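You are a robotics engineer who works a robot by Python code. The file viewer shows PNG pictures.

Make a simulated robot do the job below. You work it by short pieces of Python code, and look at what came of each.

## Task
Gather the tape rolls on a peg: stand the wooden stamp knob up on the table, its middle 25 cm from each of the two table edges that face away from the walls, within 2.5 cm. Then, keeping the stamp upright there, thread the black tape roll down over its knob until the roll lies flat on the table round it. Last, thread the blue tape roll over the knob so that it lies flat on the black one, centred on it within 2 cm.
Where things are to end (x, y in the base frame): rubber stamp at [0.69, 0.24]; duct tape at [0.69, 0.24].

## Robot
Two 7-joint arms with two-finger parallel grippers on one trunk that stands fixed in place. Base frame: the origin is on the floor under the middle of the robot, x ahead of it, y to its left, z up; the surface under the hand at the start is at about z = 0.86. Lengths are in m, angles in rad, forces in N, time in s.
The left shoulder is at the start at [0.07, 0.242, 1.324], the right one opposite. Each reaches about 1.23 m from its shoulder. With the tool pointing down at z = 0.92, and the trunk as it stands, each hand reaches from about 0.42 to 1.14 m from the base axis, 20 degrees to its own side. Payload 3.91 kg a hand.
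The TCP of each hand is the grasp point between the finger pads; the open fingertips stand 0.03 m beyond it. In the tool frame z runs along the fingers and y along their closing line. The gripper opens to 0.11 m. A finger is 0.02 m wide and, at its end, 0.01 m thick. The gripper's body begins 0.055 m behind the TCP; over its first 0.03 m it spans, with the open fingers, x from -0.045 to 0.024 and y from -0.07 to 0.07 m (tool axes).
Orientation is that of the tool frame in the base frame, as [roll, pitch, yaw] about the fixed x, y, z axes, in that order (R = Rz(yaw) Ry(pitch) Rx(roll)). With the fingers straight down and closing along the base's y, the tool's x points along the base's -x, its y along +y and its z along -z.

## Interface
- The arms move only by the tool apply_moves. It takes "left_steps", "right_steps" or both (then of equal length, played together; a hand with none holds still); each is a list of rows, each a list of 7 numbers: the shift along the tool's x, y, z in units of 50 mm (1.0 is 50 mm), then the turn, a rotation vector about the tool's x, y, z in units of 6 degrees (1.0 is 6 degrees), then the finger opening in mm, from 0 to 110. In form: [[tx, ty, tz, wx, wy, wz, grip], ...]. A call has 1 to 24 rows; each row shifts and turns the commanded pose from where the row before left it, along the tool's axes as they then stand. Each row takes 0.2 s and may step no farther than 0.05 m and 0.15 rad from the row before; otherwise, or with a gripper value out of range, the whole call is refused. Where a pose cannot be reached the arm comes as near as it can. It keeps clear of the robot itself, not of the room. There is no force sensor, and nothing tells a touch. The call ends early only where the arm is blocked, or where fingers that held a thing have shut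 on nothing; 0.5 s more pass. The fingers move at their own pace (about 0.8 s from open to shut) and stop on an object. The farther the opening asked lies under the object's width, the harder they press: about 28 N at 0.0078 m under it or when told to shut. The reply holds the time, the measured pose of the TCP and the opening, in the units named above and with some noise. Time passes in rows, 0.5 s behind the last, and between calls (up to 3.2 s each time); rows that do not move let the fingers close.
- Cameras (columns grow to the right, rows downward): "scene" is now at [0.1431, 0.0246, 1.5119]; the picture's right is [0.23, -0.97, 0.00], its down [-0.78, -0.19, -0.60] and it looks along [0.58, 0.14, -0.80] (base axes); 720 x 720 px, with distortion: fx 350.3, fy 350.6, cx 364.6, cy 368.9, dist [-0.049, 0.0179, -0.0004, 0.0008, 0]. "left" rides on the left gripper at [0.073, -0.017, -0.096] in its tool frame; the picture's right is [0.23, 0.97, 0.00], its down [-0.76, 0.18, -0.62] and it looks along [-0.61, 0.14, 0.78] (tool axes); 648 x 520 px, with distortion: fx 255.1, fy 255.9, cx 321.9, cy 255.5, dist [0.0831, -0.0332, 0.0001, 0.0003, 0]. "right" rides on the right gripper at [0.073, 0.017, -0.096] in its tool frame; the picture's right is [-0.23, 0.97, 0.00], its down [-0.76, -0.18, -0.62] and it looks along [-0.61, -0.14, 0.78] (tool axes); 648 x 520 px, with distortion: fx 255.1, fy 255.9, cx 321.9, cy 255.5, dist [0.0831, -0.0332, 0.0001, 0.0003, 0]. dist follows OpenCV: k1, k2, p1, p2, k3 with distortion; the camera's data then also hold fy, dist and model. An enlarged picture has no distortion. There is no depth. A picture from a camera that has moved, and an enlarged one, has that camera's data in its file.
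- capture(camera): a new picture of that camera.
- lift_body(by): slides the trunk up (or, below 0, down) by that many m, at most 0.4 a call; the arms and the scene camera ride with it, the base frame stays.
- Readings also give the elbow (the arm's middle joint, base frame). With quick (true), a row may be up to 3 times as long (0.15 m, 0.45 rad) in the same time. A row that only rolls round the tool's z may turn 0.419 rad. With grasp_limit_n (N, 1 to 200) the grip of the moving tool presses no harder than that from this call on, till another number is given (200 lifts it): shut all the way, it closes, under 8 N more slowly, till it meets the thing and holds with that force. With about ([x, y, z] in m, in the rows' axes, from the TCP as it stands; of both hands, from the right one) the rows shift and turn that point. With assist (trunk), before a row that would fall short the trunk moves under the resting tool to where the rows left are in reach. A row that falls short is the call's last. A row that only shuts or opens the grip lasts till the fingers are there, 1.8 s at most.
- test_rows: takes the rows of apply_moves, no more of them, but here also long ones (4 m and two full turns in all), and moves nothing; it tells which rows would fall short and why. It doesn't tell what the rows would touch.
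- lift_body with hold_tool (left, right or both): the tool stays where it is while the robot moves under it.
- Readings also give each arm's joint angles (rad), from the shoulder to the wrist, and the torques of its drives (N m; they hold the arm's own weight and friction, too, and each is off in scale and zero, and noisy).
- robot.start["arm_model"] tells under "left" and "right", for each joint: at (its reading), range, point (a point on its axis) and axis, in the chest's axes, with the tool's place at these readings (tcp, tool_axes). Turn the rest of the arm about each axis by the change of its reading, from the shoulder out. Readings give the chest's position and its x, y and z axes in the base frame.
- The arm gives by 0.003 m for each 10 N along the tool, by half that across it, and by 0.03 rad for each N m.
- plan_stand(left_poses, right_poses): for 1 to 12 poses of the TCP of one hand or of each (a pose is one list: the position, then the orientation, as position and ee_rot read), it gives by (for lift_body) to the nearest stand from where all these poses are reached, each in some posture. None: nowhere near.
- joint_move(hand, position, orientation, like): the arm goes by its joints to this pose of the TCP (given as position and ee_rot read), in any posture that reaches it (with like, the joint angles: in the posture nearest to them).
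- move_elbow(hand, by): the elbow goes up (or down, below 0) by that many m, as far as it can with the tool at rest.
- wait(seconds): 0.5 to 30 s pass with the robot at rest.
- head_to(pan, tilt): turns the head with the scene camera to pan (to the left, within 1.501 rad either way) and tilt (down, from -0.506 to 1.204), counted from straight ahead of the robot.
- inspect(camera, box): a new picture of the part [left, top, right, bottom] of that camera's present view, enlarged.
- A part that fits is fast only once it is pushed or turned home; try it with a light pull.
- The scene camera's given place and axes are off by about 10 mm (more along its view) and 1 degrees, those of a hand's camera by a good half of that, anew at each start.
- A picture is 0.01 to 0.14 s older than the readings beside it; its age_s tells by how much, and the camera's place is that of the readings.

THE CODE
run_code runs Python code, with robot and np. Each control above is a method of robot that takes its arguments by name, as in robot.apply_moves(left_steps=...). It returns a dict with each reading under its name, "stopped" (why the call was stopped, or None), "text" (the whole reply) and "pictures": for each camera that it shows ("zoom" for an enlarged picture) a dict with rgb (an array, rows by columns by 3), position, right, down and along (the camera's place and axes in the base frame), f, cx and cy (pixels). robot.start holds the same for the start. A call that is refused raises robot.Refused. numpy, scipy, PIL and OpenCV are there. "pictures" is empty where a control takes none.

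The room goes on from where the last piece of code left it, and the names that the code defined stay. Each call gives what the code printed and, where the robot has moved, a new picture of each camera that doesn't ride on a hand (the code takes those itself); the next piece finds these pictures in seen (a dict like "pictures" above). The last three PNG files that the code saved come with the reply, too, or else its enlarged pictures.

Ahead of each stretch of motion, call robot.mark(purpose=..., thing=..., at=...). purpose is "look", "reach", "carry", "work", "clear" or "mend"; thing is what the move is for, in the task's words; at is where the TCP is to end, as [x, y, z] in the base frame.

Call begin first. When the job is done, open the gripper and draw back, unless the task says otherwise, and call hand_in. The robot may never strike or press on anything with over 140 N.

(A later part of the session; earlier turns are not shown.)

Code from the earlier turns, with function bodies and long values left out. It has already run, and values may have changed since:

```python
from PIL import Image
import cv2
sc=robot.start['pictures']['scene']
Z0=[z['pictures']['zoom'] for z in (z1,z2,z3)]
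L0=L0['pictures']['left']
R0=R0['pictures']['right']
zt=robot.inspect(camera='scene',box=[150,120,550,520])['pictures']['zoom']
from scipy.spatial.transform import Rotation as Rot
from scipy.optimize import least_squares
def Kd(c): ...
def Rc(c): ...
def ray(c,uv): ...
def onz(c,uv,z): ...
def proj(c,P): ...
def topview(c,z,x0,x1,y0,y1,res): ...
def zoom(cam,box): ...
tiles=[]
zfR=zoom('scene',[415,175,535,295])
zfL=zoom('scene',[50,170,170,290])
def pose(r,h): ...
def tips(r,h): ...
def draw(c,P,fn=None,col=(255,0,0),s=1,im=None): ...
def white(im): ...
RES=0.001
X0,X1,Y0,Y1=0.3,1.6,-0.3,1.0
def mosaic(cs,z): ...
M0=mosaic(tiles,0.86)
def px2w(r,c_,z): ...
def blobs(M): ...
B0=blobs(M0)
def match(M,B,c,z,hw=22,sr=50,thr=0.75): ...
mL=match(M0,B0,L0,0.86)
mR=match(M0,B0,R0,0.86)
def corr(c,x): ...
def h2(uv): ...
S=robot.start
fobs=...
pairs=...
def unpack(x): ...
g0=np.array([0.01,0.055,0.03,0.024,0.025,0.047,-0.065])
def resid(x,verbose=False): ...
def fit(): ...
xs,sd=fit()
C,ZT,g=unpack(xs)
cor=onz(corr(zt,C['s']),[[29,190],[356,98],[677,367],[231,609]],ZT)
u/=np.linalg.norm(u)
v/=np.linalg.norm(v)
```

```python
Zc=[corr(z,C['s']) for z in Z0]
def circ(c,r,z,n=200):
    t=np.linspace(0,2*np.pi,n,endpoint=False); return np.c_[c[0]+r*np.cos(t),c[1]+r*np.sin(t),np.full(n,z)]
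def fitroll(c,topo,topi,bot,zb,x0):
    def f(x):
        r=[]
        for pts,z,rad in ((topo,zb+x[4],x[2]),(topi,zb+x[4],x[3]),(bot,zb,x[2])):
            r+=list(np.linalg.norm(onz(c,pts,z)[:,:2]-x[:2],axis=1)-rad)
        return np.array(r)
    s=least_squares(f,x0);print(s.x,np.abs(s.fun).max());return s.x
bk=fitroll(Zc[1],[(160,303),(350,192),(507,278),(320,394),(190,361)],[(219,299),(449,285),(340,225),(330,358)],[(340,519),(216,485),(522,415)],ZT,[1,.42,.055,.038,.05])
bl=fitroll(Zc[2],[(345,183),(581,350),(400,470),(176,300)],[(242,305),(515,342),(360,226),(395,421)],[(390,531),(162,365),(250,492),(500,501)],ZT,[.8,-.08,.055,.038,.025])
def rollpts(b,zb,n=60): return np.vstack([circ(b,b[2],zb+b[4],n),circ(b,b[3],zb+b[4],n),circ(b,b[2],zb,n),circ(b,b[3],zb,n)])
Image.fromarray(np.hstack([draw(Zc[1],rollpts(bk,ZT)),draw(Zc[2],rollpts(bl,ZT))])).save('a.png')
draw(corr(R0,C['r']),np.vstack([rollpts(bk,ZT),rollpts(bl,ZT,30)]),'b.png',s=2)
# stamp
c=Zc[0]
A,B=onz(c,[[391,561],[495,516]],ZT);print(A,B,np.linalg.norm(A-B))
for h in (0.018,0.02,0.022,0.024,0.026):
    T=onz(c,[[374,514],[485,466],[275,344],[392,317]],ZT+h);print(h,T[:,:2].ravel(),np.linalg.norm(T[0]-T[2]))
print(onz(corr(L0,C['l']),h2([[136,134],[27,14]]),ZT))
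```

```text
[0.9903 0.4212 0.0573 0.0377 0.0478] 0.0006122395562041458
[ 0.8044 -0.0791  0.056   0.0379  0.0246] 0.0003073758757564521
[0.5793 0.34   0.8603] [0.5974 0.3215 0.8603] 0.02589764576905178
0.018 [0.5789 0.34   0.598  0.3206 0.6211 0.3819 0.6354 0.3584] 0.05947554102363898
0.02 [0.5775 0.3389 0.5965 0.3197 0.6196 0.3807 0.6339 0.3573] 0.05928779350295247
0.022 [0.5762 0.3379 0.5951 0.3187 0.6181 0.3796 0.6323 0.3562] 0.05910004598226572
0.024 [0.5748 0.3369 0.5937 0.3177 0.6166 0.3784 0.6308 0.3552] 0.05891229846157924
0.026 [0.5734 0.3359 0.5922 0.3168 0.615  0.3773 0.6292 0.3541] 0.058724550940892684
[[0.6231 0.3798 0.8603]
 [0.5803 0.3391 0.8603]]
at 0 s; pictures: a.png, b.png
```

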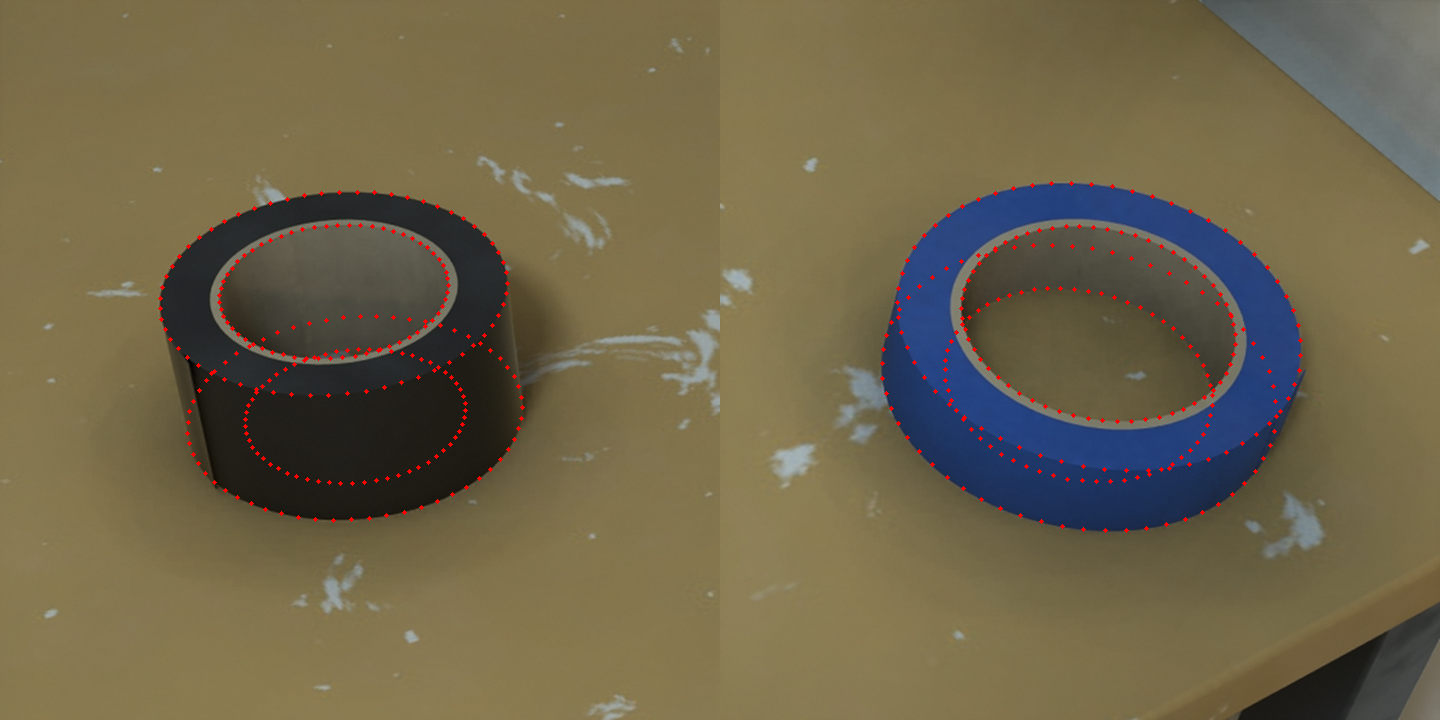

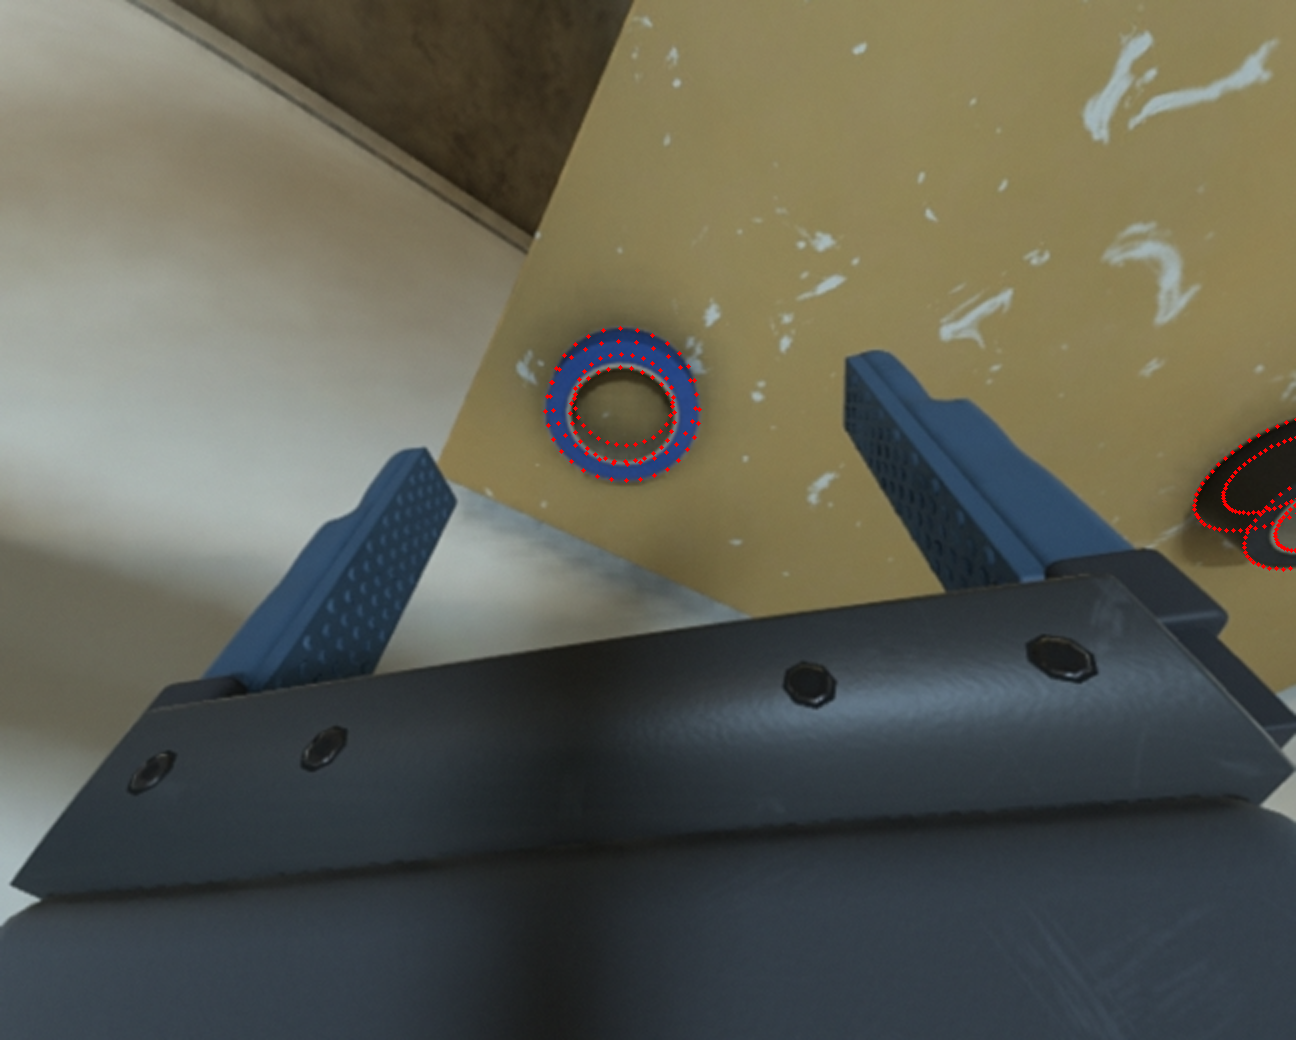

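```python
c=Zc[0]
stc=np.array([0.6097,0.3511])
r=ray(c,[[334,270]])[0]; p=c['position']; t=(stc-p[:2])@r[:2]/(r[:2]@r[:2]); kc=p+t*r; print('knob centre',kc)
for uv in [(263,265),(405,272),(330,201),(340,339),(285,217),(388,317)]:
    rr=ray(c,[uv])[0]; print(uv,np.linalg.norm(np.cross(kc-p,rr)))
print('neck foot',onz(c,[[376,402]],ZT+0.018))
def ontool(c,uv,r,h,ax,val):
    p,R=pose(r,h); o=R.T@(c['position']-p); d=ray(c,uv)@R; t=(val-o[ax])/d[:,ax]; return o+d*t[:,None]
print(ontool(corr(zfR,C['s']),[(111,519),(82,508),(93,438),(83,432),(94,365),(103,305),(141,308),(506,570),(534,503),(550,500),(580,425),(600,378),(613,374)],S,'right',0,0.009))
scc=corr(sc,C['s'])
W=onz(scc,[(455,447),(545,560),(633,668)],0);print(W,W[:,0]-W[:,1])
W=onz(scc,[(0,472),(120,415),(225,372)],0);print(W,W[:,0]+W[:,1])
for i in range(3):
    q=robot.capture(camera='left');print(q.keys(),q['pictures']['left']['position'])
print(robot.test_rows(right_steps=[[-2,-1.7,4.7,0,0,0,50]]))
```

```text
knob centre [0.6095 0.3514 0.9243]
(263, 265) 0.015077094405485717
(405, 272) 0.015223440309162659
(330, 201) 0.015134010448136071
(340, 339) 0.015227266326773063
(285, 217) 0.01532277080797688
(388, 317) 0.015309103827331947
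neck foot [[0.61   0.3521 0.8783]]
[[ 0.009   0.0558  0.0302]
 [ 0.009   0.0654  0.0277]
 [ 0.009   0.066   0.0022]
 [ 0.009   0.0693  0.0006]
 [ 0.009   0.0696 -0.0224]
 [ 0.009   0.0701 -0.0417]
 [ 0.009   0.0592 -0.0424]
 [ 0.009  -0.0656  0.0272]
 [ 0.009  -0.0659  0.0025]
 [ 0.009  -0.0699  0.0007]
 [ 0.009  -0.0698 -0.0249]
 [ 0.009  -0.07   -0.0402]
 [ 0.009  -0.0729 -0.0419]]
[[ 0.8523 -0.2482  0.    ]
 [ 0.462  -0.6341  0.    ]
 [ 0.1915 -0.9084  0.    ]] [1.1005 1.0961 1.0999]
[[0.2484 1.715  0.    ]
 [0.6303 1.3613 0.    ]
 [0.9896 0.9684 0.    ]] [1.9635 1.9915 1.958 ]
dict_keys(['stopped', 'text', 'taken', 'pictures']) [0.5406 0.6263 1.1938]
dict_keys(['stopped', 'text', 'taken', 'pictures']) [0.5406 0.6263 1.1938]
dict_keys(['stopped', 'text', 'taken', 'pictures']) [0.5406 0.6263 1.1938]
{'stopped': None, 'text': 'every row is in reach', 'every row is in reach': '', 'pictures': {}}
at 0 s; pictures: scene
```

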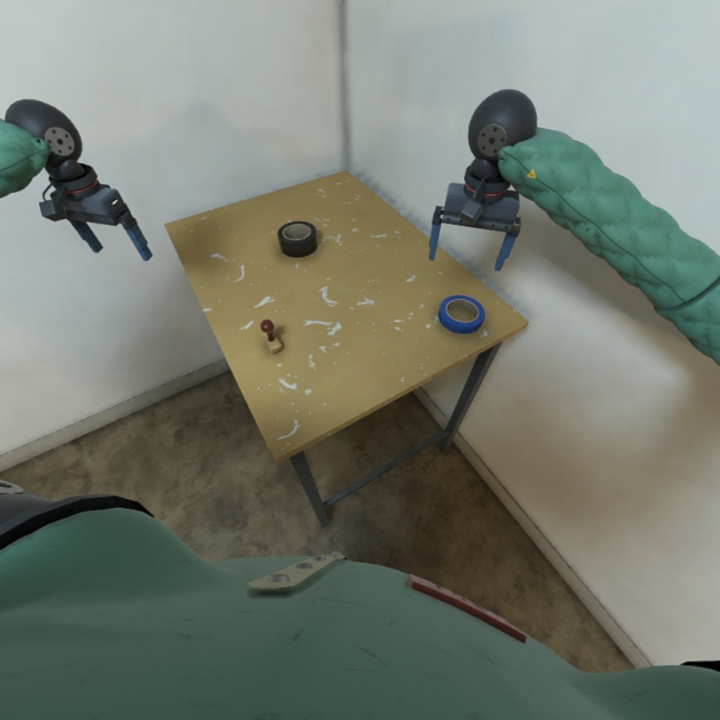

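```python
def Rdown(psi): return Rot.from_euler('z',np.radians(psi)).as_matrix()@np.diag([-1.,1,-1])
def mkrows(p0,R0_,poses):
    rows=[];p,R=np.array(p0),R0_
    for q,Q,gp in poses:
        rows.append([*(R.T@(q-p)/0.05),*(Rot.from_matrix(R.T@Q).as_rotvec()/np.radians(6)),gp]);p,R=q,Q
    return [[float(v) for v in r] for r in rows]
from math import comb
def bez(ctrl,n=300):
    ctrl=np.array(ctrl,float);k=len(ctrl)-1;t=np.linspace(0,1,n)[:,None]
    return sum(comb(k,i)*t**i*(1-t)**(k-i)*ctrl[i] for i in range(k+1))
def path(ctrl,Ra,Rb,ga,gb,n,rs=(0,0.92),gs=(0,0.8),ramp=2.5):
    P=bez(ctrl);s=np.r_[0,np.cumsum(np.linalg.norm(np.diff(P,axis=0),axis=1))];s/=s[-1]
    i=np.arange(n)+.5; v=np.minimum(1,np.minimum(i+.3,n-i+.1)/ramp); f=np.cumsum(v)/v.sum()
    rv=Rot.from_matrix(Ra.T@Rb).as_rotvec();out=[]
    for a in f:
        q=np.array([np.interp(a,s,P[:,k]) for k in range(3)])
        ar=np.clip((a-rs[0])/(rs[1]-rs[0]),0,1);ag=np.clip((a-gs[0])/(gs[1]-gs[0]),0,1)
        out.append((q,Ra@Rot.from_rotvec(rv*ar).as_matrix(),ga+(gb-ga)*ag))
    return out
def chk(rows):
    a=np.array(rows);print(len(a),'rows; max step',np.linalg.norm(a[:,:3],axis=1).max()*.05,'max turn',np.linalg.norm(a[:,3:6],axis=1).max()*np.radians(6))
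GOAL=np.array([0.6935,0.2375]); sh=np.array([-1,1])/np.sqrt(2)
pL,RL=pose(S,'left');R45=Rdown(45)
bg=bk[:2]+0.0472*sh; pg=GOAL+0.0472*sh
wp=[(0.6095,0.3514,0.99),(0.6095,0.3514,0.93),(*GOAL,0.96),(*GOAL,0.93),(*GOAL,1.0),(*bg,0.98),(*bg,0.908),(*bg,1.02),(*pg,1.02),(*pg,0.908),(*pg,1.02),(0.58,0.55,1.08)]
print(robot.test_rows(left_steps=mkrows(pL,RL,[(np.array(w),R45,50) for w in wp]))['text'])
pre=np.array([0.6095,0.3514,0.99])
rows1=mkrows(pL,RL,path([pL,pL+[0,-0.13,0],pre+[0,0,0.09],pre],RL,R45,110,56,11));chk(rows1)
print(robot.test_rows(left_steps=rows1)['text'])
```

```text
every row is in reach
11 rows; max step 0.03769287798652432 max turn 0.09614376067781429
every row is in reach
at 0 s; pictures: scene
```

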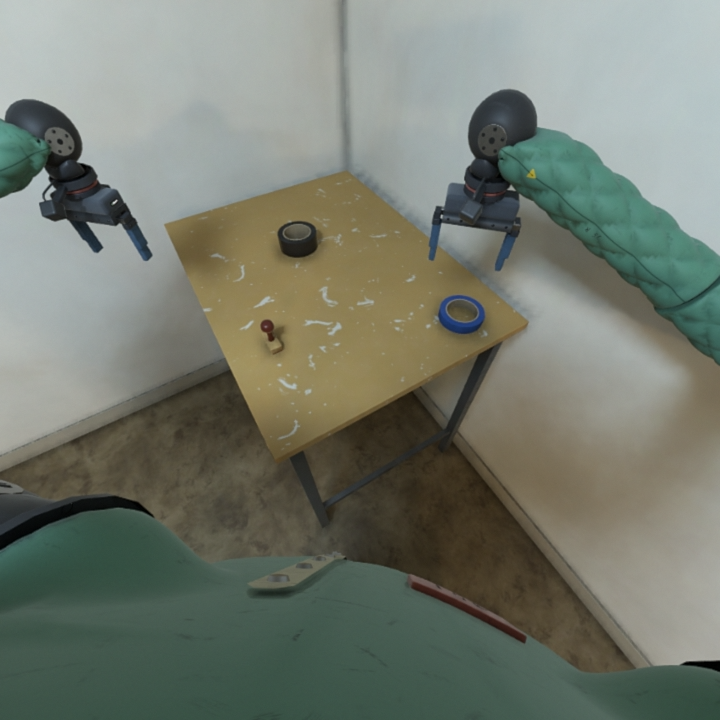

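```python
robot.mark(purpose='reach',thing='wooden stamp',at=[0.6095,0.3514,0.93])
r1=robot.apply_moves(left_steps=rows1);print(r1['text'])
L1=robot.capture(camera='left')['pictures']['left']
def stamppts(cen,ang=45,z=None):
    z=ZT if z is None else z
    a=np.radians(ang);u=np.array([np.cos(a),np.sin(a)]);v=np.array([-u[1],u[0]])
    P=[[*(np.array(cen[:2])+i*.03*u+j*.0135*v),z+h] for i in(-1,1) for j in(-1,1) for h in (0,.018)]
    return np.vstack([P,circ(cen,.015,z+.064,16),[[cen[0],cen[1],z+.064]]])
draw(corr(L1,C['l']),np.vstack([stamppts(kc),rollpts(bk,ZT,30)]),'a.png',s=2)
```

```text
time: 3.5
left_position: [0.6075, 0.3523, 0.9905]
left_ee_rot: [3.141, -0.002, -2.36]
left_gripper_width: 0.057
left_joint angles: [0.595, 1.063, -0.702, 2.164, 1.197, -1.761, 1.648]
left_joint torques: [35.9, 18.98, 15.85, 7.65, 0.06, -0.08, 0.15]
left_elbow: [0.2539, 0.7039, 1.1043]
right_position: [0.7025, -0.0406, 1.1307]
right_ee_rot: [-3.14, -0.001, -3.141]
right_gripper_width: 0.1098
right_joint angles: [1.154, 0.508, -1.056, 1.932, -1.831, 1.965, -1.866]
right_joint torques: [31.73, 1.37, 16.25, 0.7, -0.8, 0.33, -0.58]
right_elbow: [0.5264, -0.4741, 1.1437]
left joints allow a turn about the tool's z of: [4.712, -1.396]
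trunk travel left (down, up): [-0.769, 0.171]
chest position: [0.011, 0.0033, 1.3227]
chest axes: [[1.0, 0.0, -0.0087], [0.0, 1.0, -0.0022], [0.0087, 0.0022, 1.0]]
head pan, tilt: [0.234, 0.925]
at 3 s; pictures: scene, a.png
```

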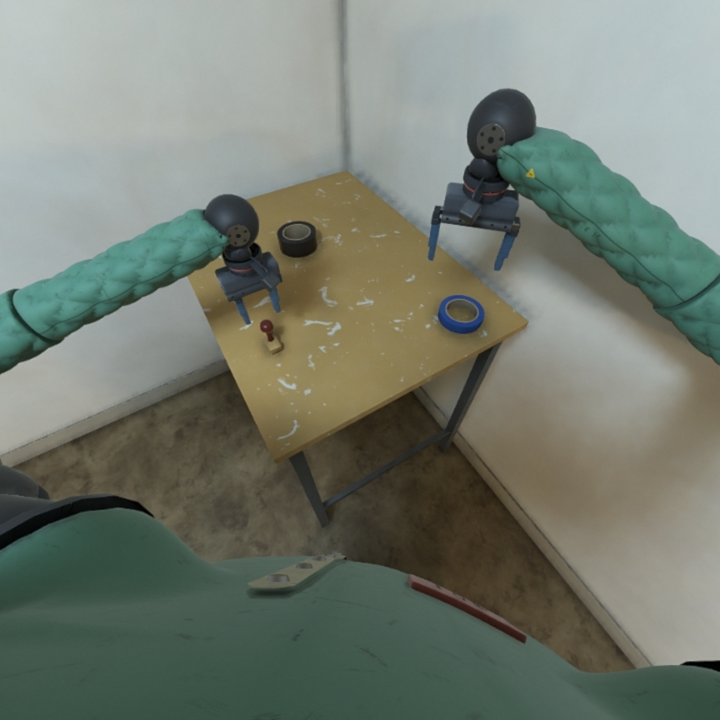

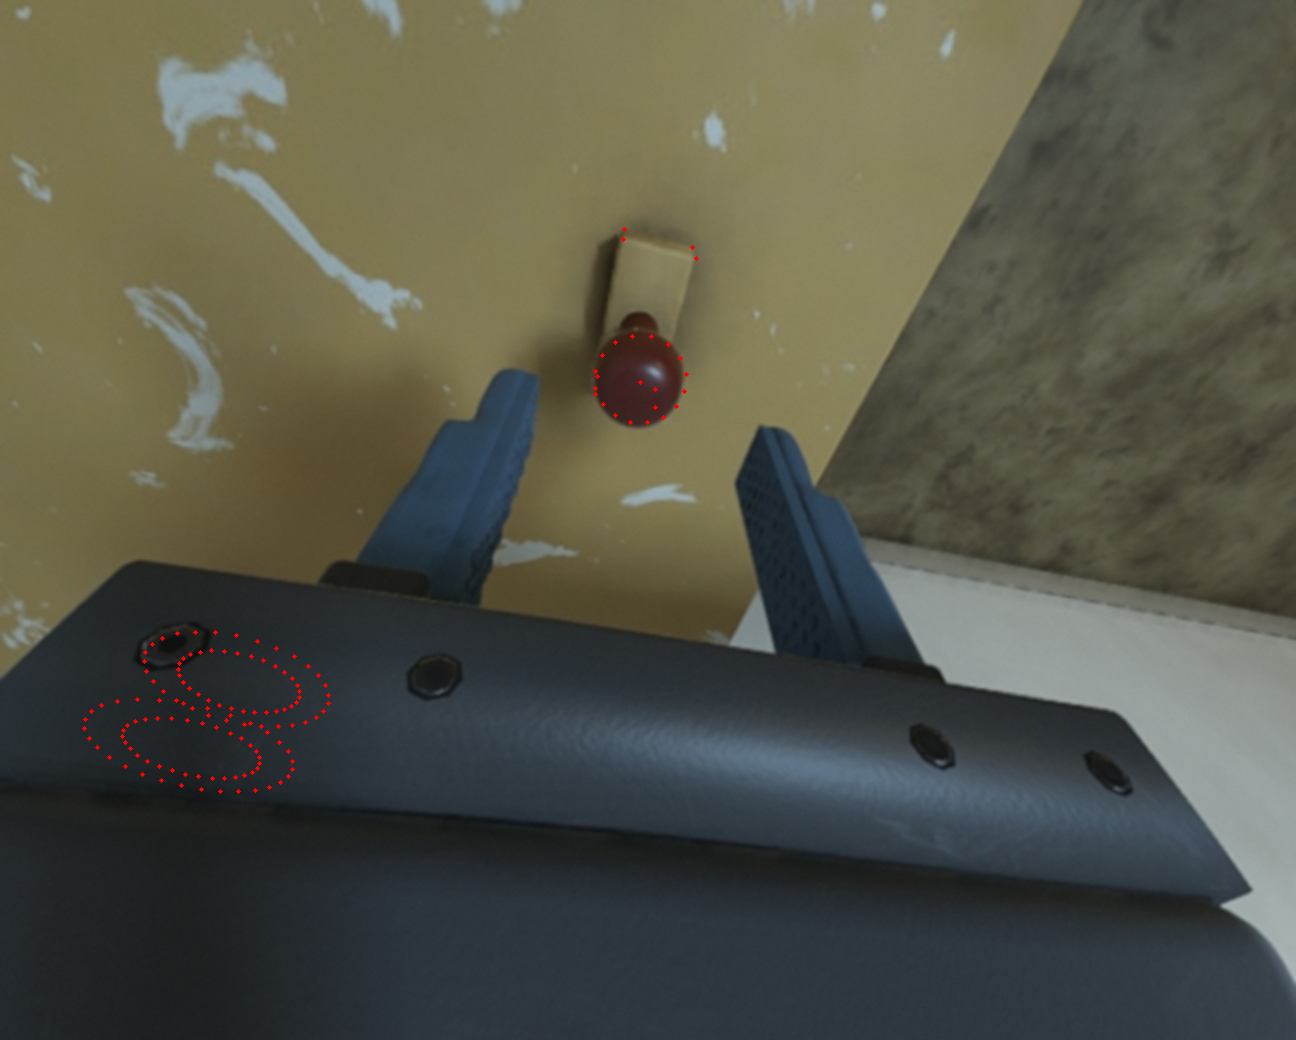

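```python
c=corr(L1,C['l']); k2=onz(c,h2([[638,378]]),0.9243)[0];print(k2)
p,R=pose(r1,'left')
gS=np.r_[(k2[:2]+kc[:2])/2,0.930]
ps=path([p,gS],R,R45,56,46,4,ramp=1.8); ps.append((gS,R45,0))
rows=mkrows(p,R,ps);chk(rows)
r2=robot.apply_moves(left_steps=rows,grasp_limit_n=20);print(gS,r2['text'])
L2=robot.capture(camera='left')['pictures']['left']
draw(corr(L2,C['l']),stamppts(kc),'a.png',s=2)
z=zoom('scene',[225,290,315,380]);draw(corr(z,C['s']),np.vstack([stamppts(kc),tips(r2,'left')]),'b.png')
```

```text
[0.6095 0.3499 0.9243]
5 rows; max step 0.0227081785695495 max turn 0.0017691179332701107
[0.6095 0.3507 0.93  ] time: 6.1
left_position: [0.609, 0.3497, 0.9302]
left_ee_rot: [3.137, 0.0, -2.354]
left_gripper_width: 0.0295
left_joint angles: [0.536, 1.04, -0.742, 2.119, 1.11, -1.689, 1.63]
left_joint torques: [34.93, 16.99, 16.53, 8.6, -0.15, 0.13, 0.18]
left_elbow: [0.2428, 0.6978, 1.0856]
right_position: [0.7026, -0.0407, 1.1306]
right_ee_rot: [-3.14, -0.001, -3.141]
right_gripper_width: 0.1098
right_joint angles: [1.154, 0.508, -1.056, 1.932, -1.833, 1.965, -1.866]
right_joint torques: [31.79, 1.41, 16.14, 0.24, -0.86, 0.1, -0.7]
right_elbow: [0.5264, -0.4741, 1.1437]
left joints allow a turn about the tool's z of: [4.712, -1.571]
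trunk travel left (down, up): [-0.769, 0.171]
chest position: [0.011, 0.0033, 1.3227]
chest axes: [[1.0, 0.0, -0.0087], [0.0, 1.0, -0.0022], [0.0087, 0.0022, 1.0]]
head pan, tilt: [0.234, 0.925]
at 6 s; pictures: scene, a.png, b.png
```

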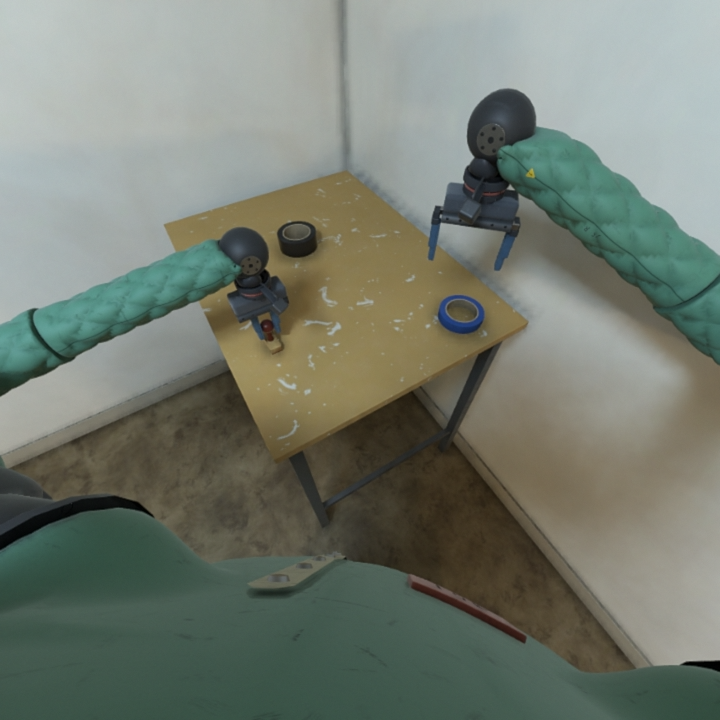

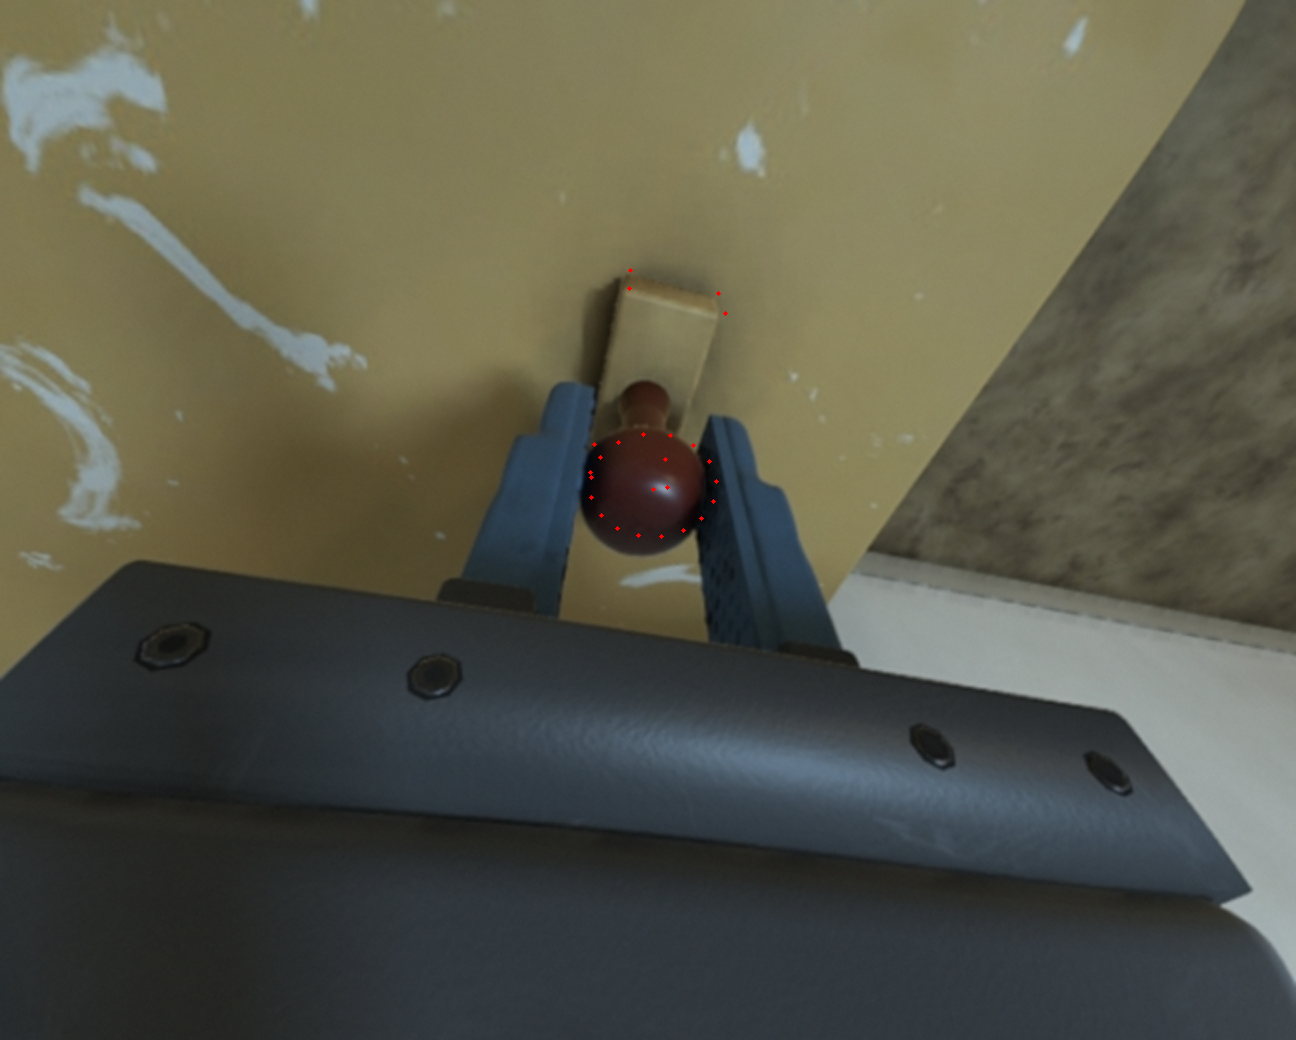

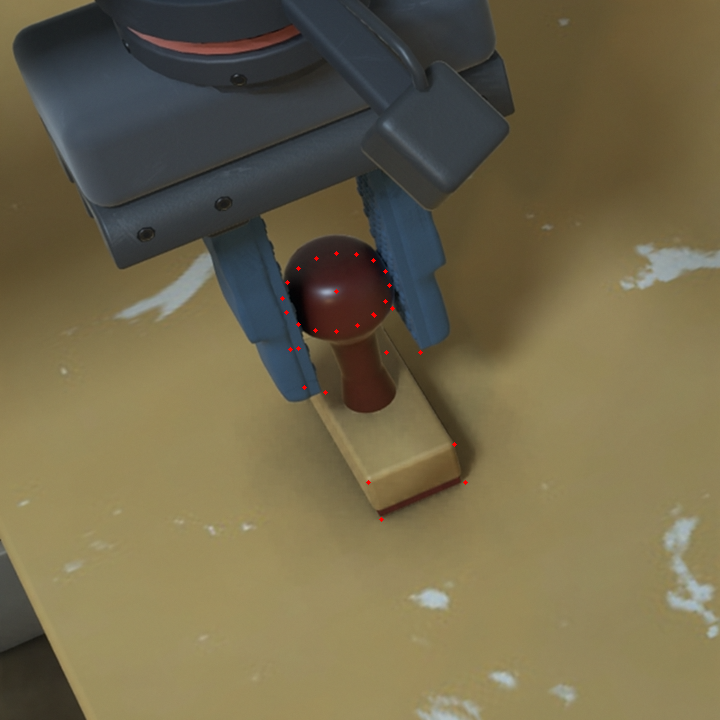

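```python
p,R=pose(r2,'left')
tS=np.r_[GOAL,0.9295]
robot.mark(purpose='carry',thing='wooden stamp',at=tS.tolist())
ps=path([p,p+[0,0,.05],tS+[0,0,.06],tS+[0,0,0.003]],R,R45,0,0,9,ramp=3); ps.append((tS,R45,0))
rows=mkrows(p,R,ps);chk(rows)
r3=robot.apply_moves(left_steps=rows);print(tS,r3['text'])
L3=robot.capture(camera='left')['pictures']['left']
draw(corr(L3,C['l']),stamppts(GOAL),'a.png',s=2)
u=proj(scc,[*GOAL,0.9])[0];gbox=[u[0]-45,u[1]-45,u[0]+45,u[1]+45]
z=zoom('scene',gbox);draw(corr(z,C['s']),np.vstack([stamppts(GOAL),tips(r3,'left')]),'b.png')
```

```text
10 rows; max step 0.027799122271278218 max turn 0.00086447254005342
[0.6935 0.2375 0.9295] time: 8.5
left_position: [0.6937, 0.2381, 0.9295]
left_ee_rot: [-3.141, 0.003, -2.355]
left_gripper_width: 0.0295
left_joint angles: [0.74, 0.792, -0.899, 1.957, 1.051, -1.772, 1.702]
left_joint torques: [47.53, 10.32, 16.36, 9.87, -0.03, -0.04, 0.04]
left_elbow: [0.359, 0.6056, 1.0444]
right_position: [0.7023, -0.0404, 1.1304]
right_ee_rot: [-3.14, -0.001, -3.141]
right_gripper_width: 0.1098
right_joint angles: [1.154, 0.506, -1.056, 1.936, -1.833, 1.967, -1.862]
right_joint torques: [33.63, -1.26, 16.45, 0.73, -0.7, 0.28, -0.71]
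right_elbow: [0.5238, -0.4753, 1.1428]
left joints allow a turn about the tool's z of: [4.712, -1.396]
trunk travel left (down, up): [-0.769, 0.171]
chest position: [0.0119, 0.0018, 1.3229]
chest axes: [[1.0, -0.0002, -0.0096], [0.0002, 1.0, -0.0013], [0.0096, 0.0013, 1.0]]
head pan, tilt: [0.234, 0.925]
at 9 s; pictures: scene, a.png, b.png
```

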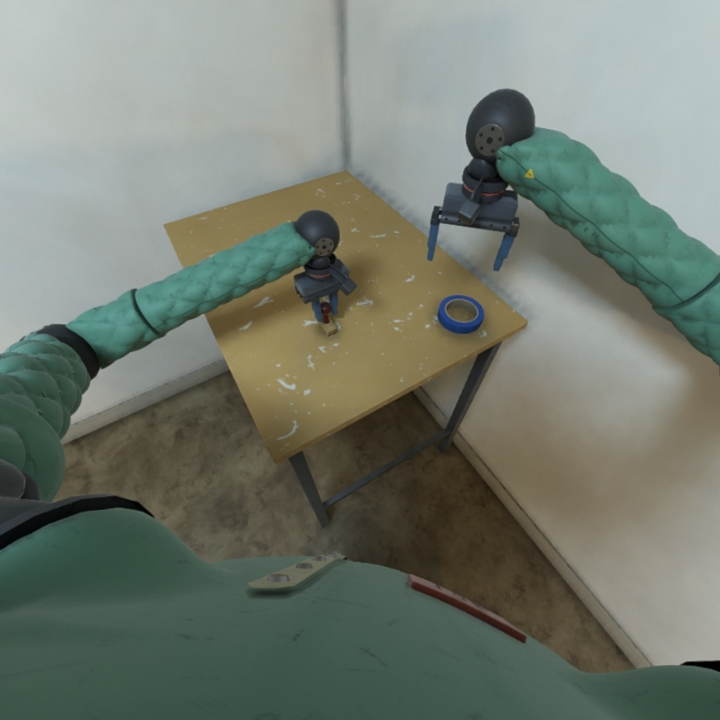

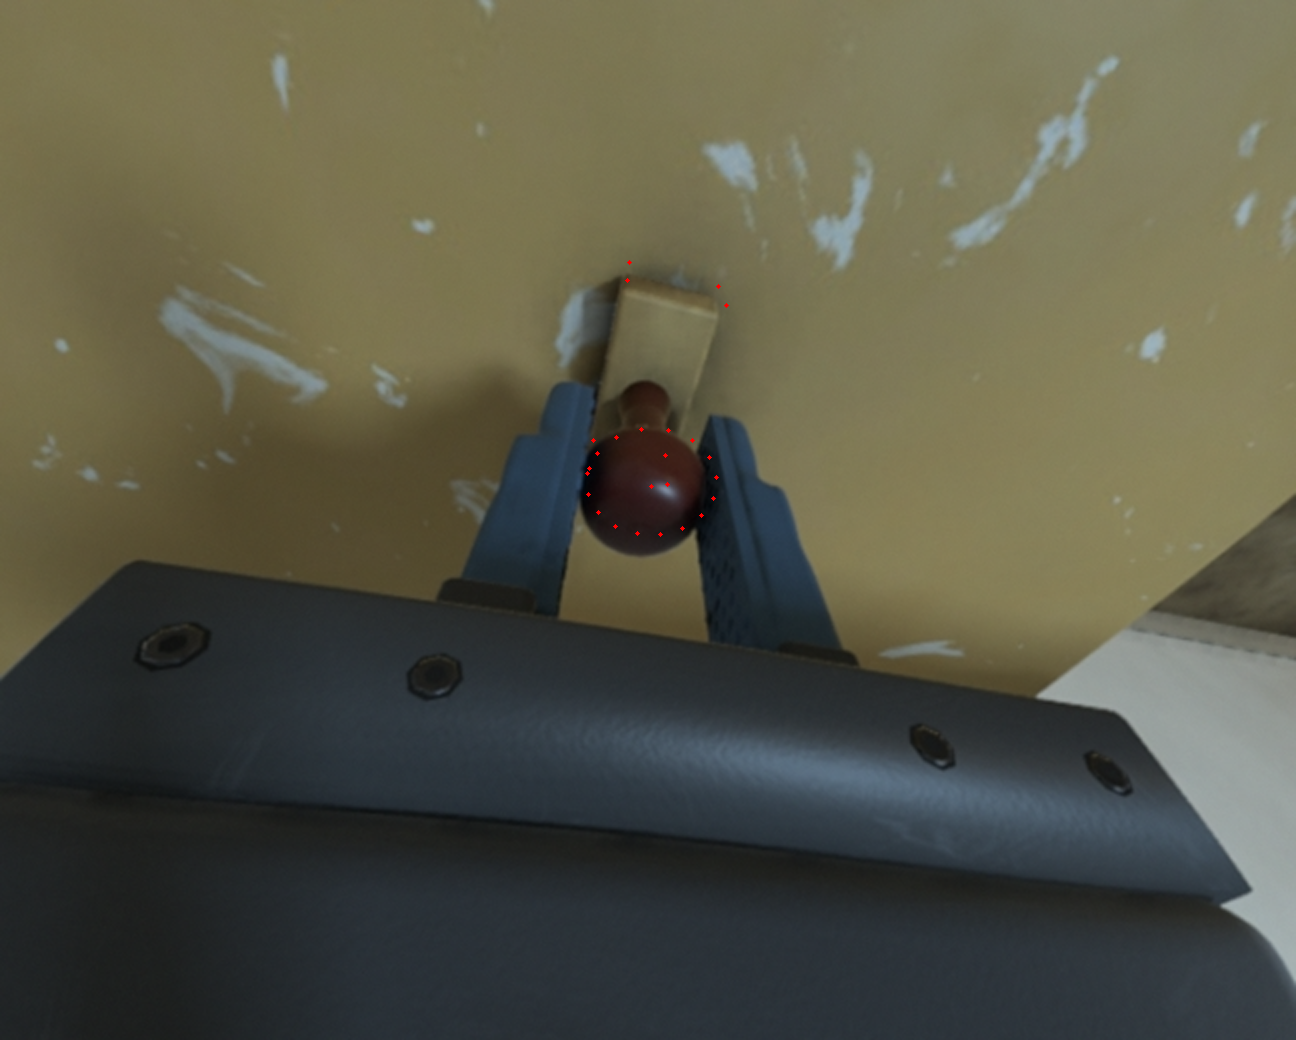

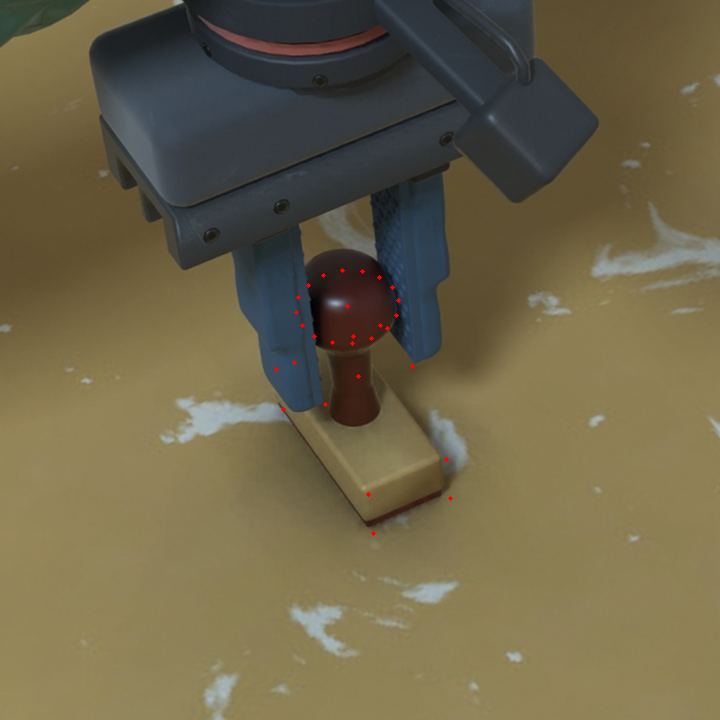

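```python
p,R=pose(r3,'left')
up=p+[0,0,0.055]
robot.mark(purpose='clear',thing='wooden stamp',at=up.tolist())
ps=[(p,R,46)]+path([p,up],R,R,46,46,3,ramp=1.5)
rows=mkrows(p,R,ps);rows[0][:6]=[0.]*6;chk(rows)
r4=robot.apply_moves(left_steps=rows);print(r4['stopped'],r4['left_position'],r4['left_gripper_width'])
L4=robot.capture(camera='left')['pictures']['left']
assert r4['stopped'] is None
p,R=pose(r4,'left')
preB=np.r_[bg,0.965]
robot.mark(purpose='reach',thing='black tape roll',at=[*bg.tolist(),0.906])
rows=mkrows(p,R,path([p,p+[0.02,0.015,.04],preB+[-0.01,-0.01,.07],preB],R,R45,46,46,11));chk(rows)
r5=robot.apply_moves(left_steps=rows);print(preB,r5['text'])
L5=robot.capture(camera='left')['pictures']['left']
draw(corr(L4,C['l']),stamppts(GOAL),'a.png',s=2)
draw(corr(L5,C['l']),rollpts(bk,ZT),'b.png',s=2)
zS=zoom('scene',gbox);draw(corr(zS,C['s']),stamppts(GOAL),'c.png')
```

```text
4 rows; max step 0.02844827586206899 max turn 0.0
None [0.6936, 0.2375, 0.9847] 0.0464
11 rows; max step 0.040730155033733145 max turn 0.00029287651103606304
[0.9569 0.4546 0.965 ] time: 12.7
left_position: [0.9553, 0.4543, 0.964]
left_ee_rot: [-3.141, -0.001, -2.356]
left_gripper_width: 0.0464
left_joint angles: [1.066, 0.709, -0.939, 1.159, 1.107, -1.653, 1.093]
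left_joint torques: [65.17, 7.82, 15.66, 10.14, -0.06, 0.03, 0.13]
left_elbow: [0.4563, 0.5724, 1.1345]
right_position: [0.7019, -0.0403, 1.1307]
right_ee_rot: [-3.14, -0.001, -3.141]
right_gripper_width: 0.1098
right_joint angles: [1.155, 0.508, -1.056, 1.941, -1.831, 1.967, -1.859]
right_joint torques: [32.0, 0.95, 17.09, 0.72, -0.83, 0.02, -0.58]
right_elbow: [0.5244, -0.4766, 1.1443]
left joints allow a turn about the tool's z of: [4.014, -2.793]
trunk travel left (down, up): [-0.769, 0.171]
chest position: [0.0148, 0.0028, 1.3234]
chest axes: [[0.9999, 0.0, -0.0108], [0.0, 1.0, -0.002], [0.0108, 0.002, 0.9999]]
head pan, tilt: [0.234, 0.925]
at 13 s; pictures: scene, a.png, b.png, c.png
```

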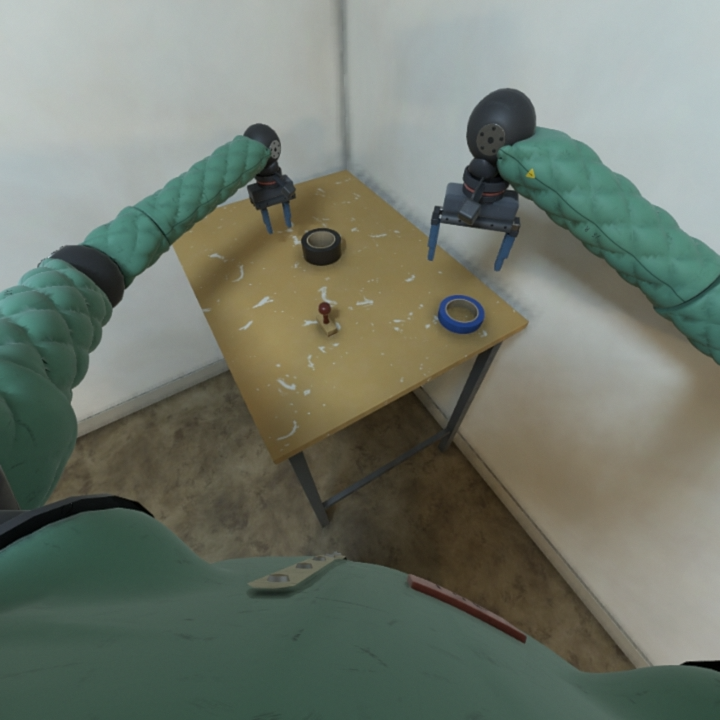

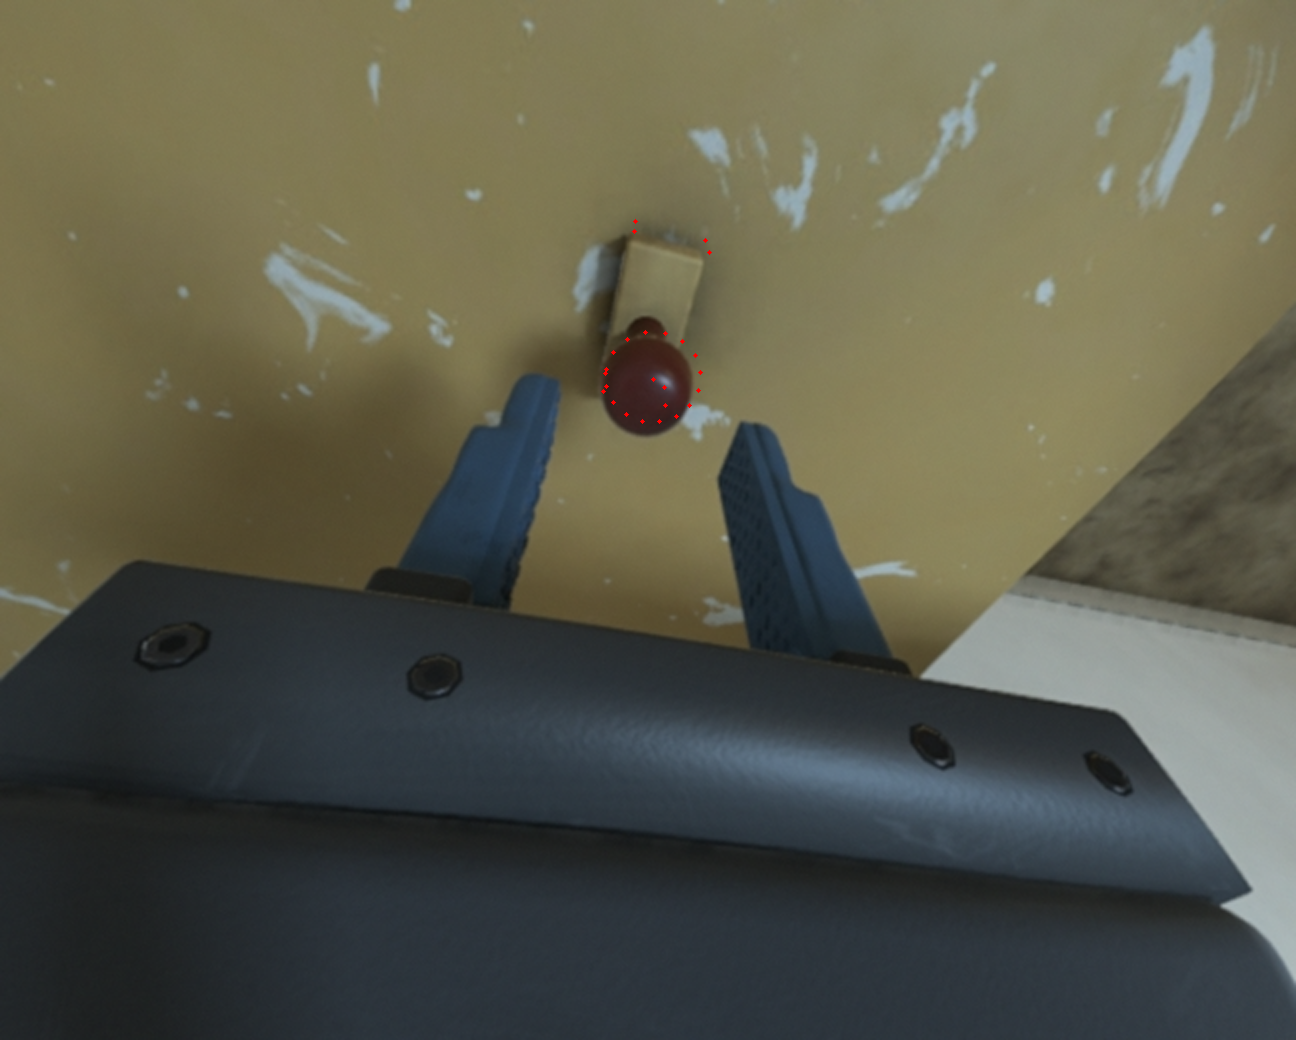

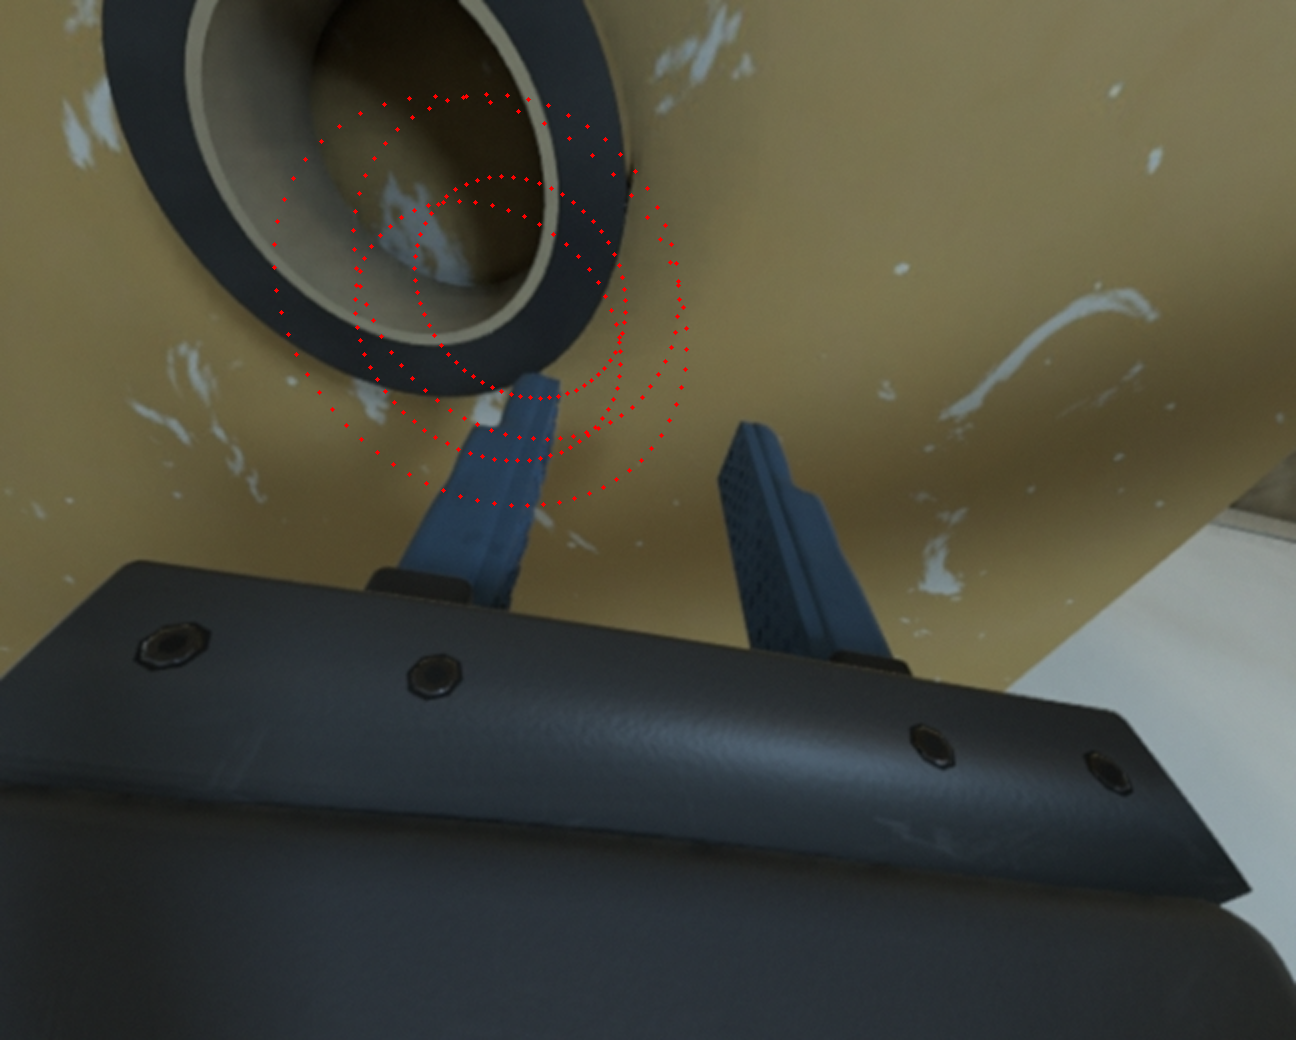

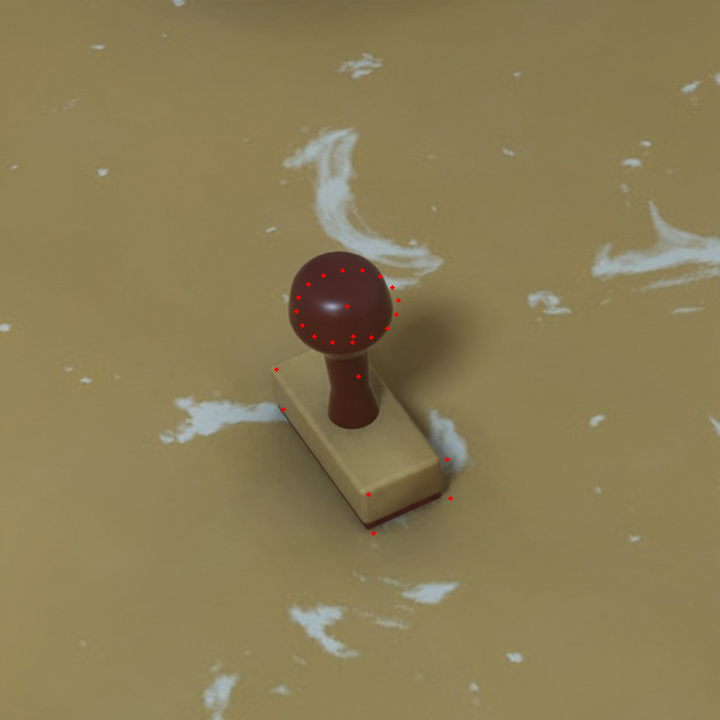

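```python
zb=zoom('scene',[280,205,360,285]); zbl=zoom('scene',[420,275,500,355])
L5b=robot.capture(camera='left')['pictures']['left']
c=corr(L5,C['l'])
bk2=fitroll(c,h2([(103,40),(150,193),(260,322),(450,397),(600,300),(628,180),(588,15)]),h2([(201,70),(240,200),(330,300),(430,332),(520,290),(544,190),(500,55)]),h2([(103,40)])[:0] if False else h2([(633,168)]),ZT,[.95,.33,.057,.038,.048])
def fitc(c,po,pi,z,ro,ri,x0):
    def f(x): return np.r_[np.linalg.norm(onz(c,po,z)[:,:2]-x,axis=1)-ro,np.linalg.norm(onz(c,pi,z)[:,:2]-x,axis=1)-ri]
    s=least_squares(f,x0);print(s.x,s.fun);return s.x
b2=fitc(c,h2([(103,40),(150,193),(260,322),(450,397),(600,300),(628,180),(588,15)]),h2([(201,70),(240,200),(330,300),(430,332),(520,290),(544,190),(500,55)]),ZT+.048,.0573,.038,[.95,.33])
bk2=np.r_[b2,bk[2:]]
draw(corr(L5b,C['l']),rollpts(bk2,ZT),'a.png',s=2)
Image.fromarray(np.hstack([draw(corr(zb,C['s']),rollpts(bk2,ZT)),draw(corr(zbl,C['s']),rollpts(bl,ZT))])).save('b.png')
R5=robot.capture(camera='right')['pictures']['right']
draw(corr(R5,C['r']),np.vstack([rollpts(bk2,ZT,30),rollpts(bl,ZT,30),stamppts(GOAL)]),'c.png',s=2)
```

```text
[ 1.3533 -0.0112  0.593   0.593   0.1972] 1.5543122344752192e-15
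[0.9825 0.3753] [-0.      0.0006  0.0007  0.0002 -0.0001  0.0009  0.     -0.0001 -0.0008 -0.     -0.0006 -0.     -0.0003 -0.0003]
at 13 s; pictures: a.png, b.png, c.png
```

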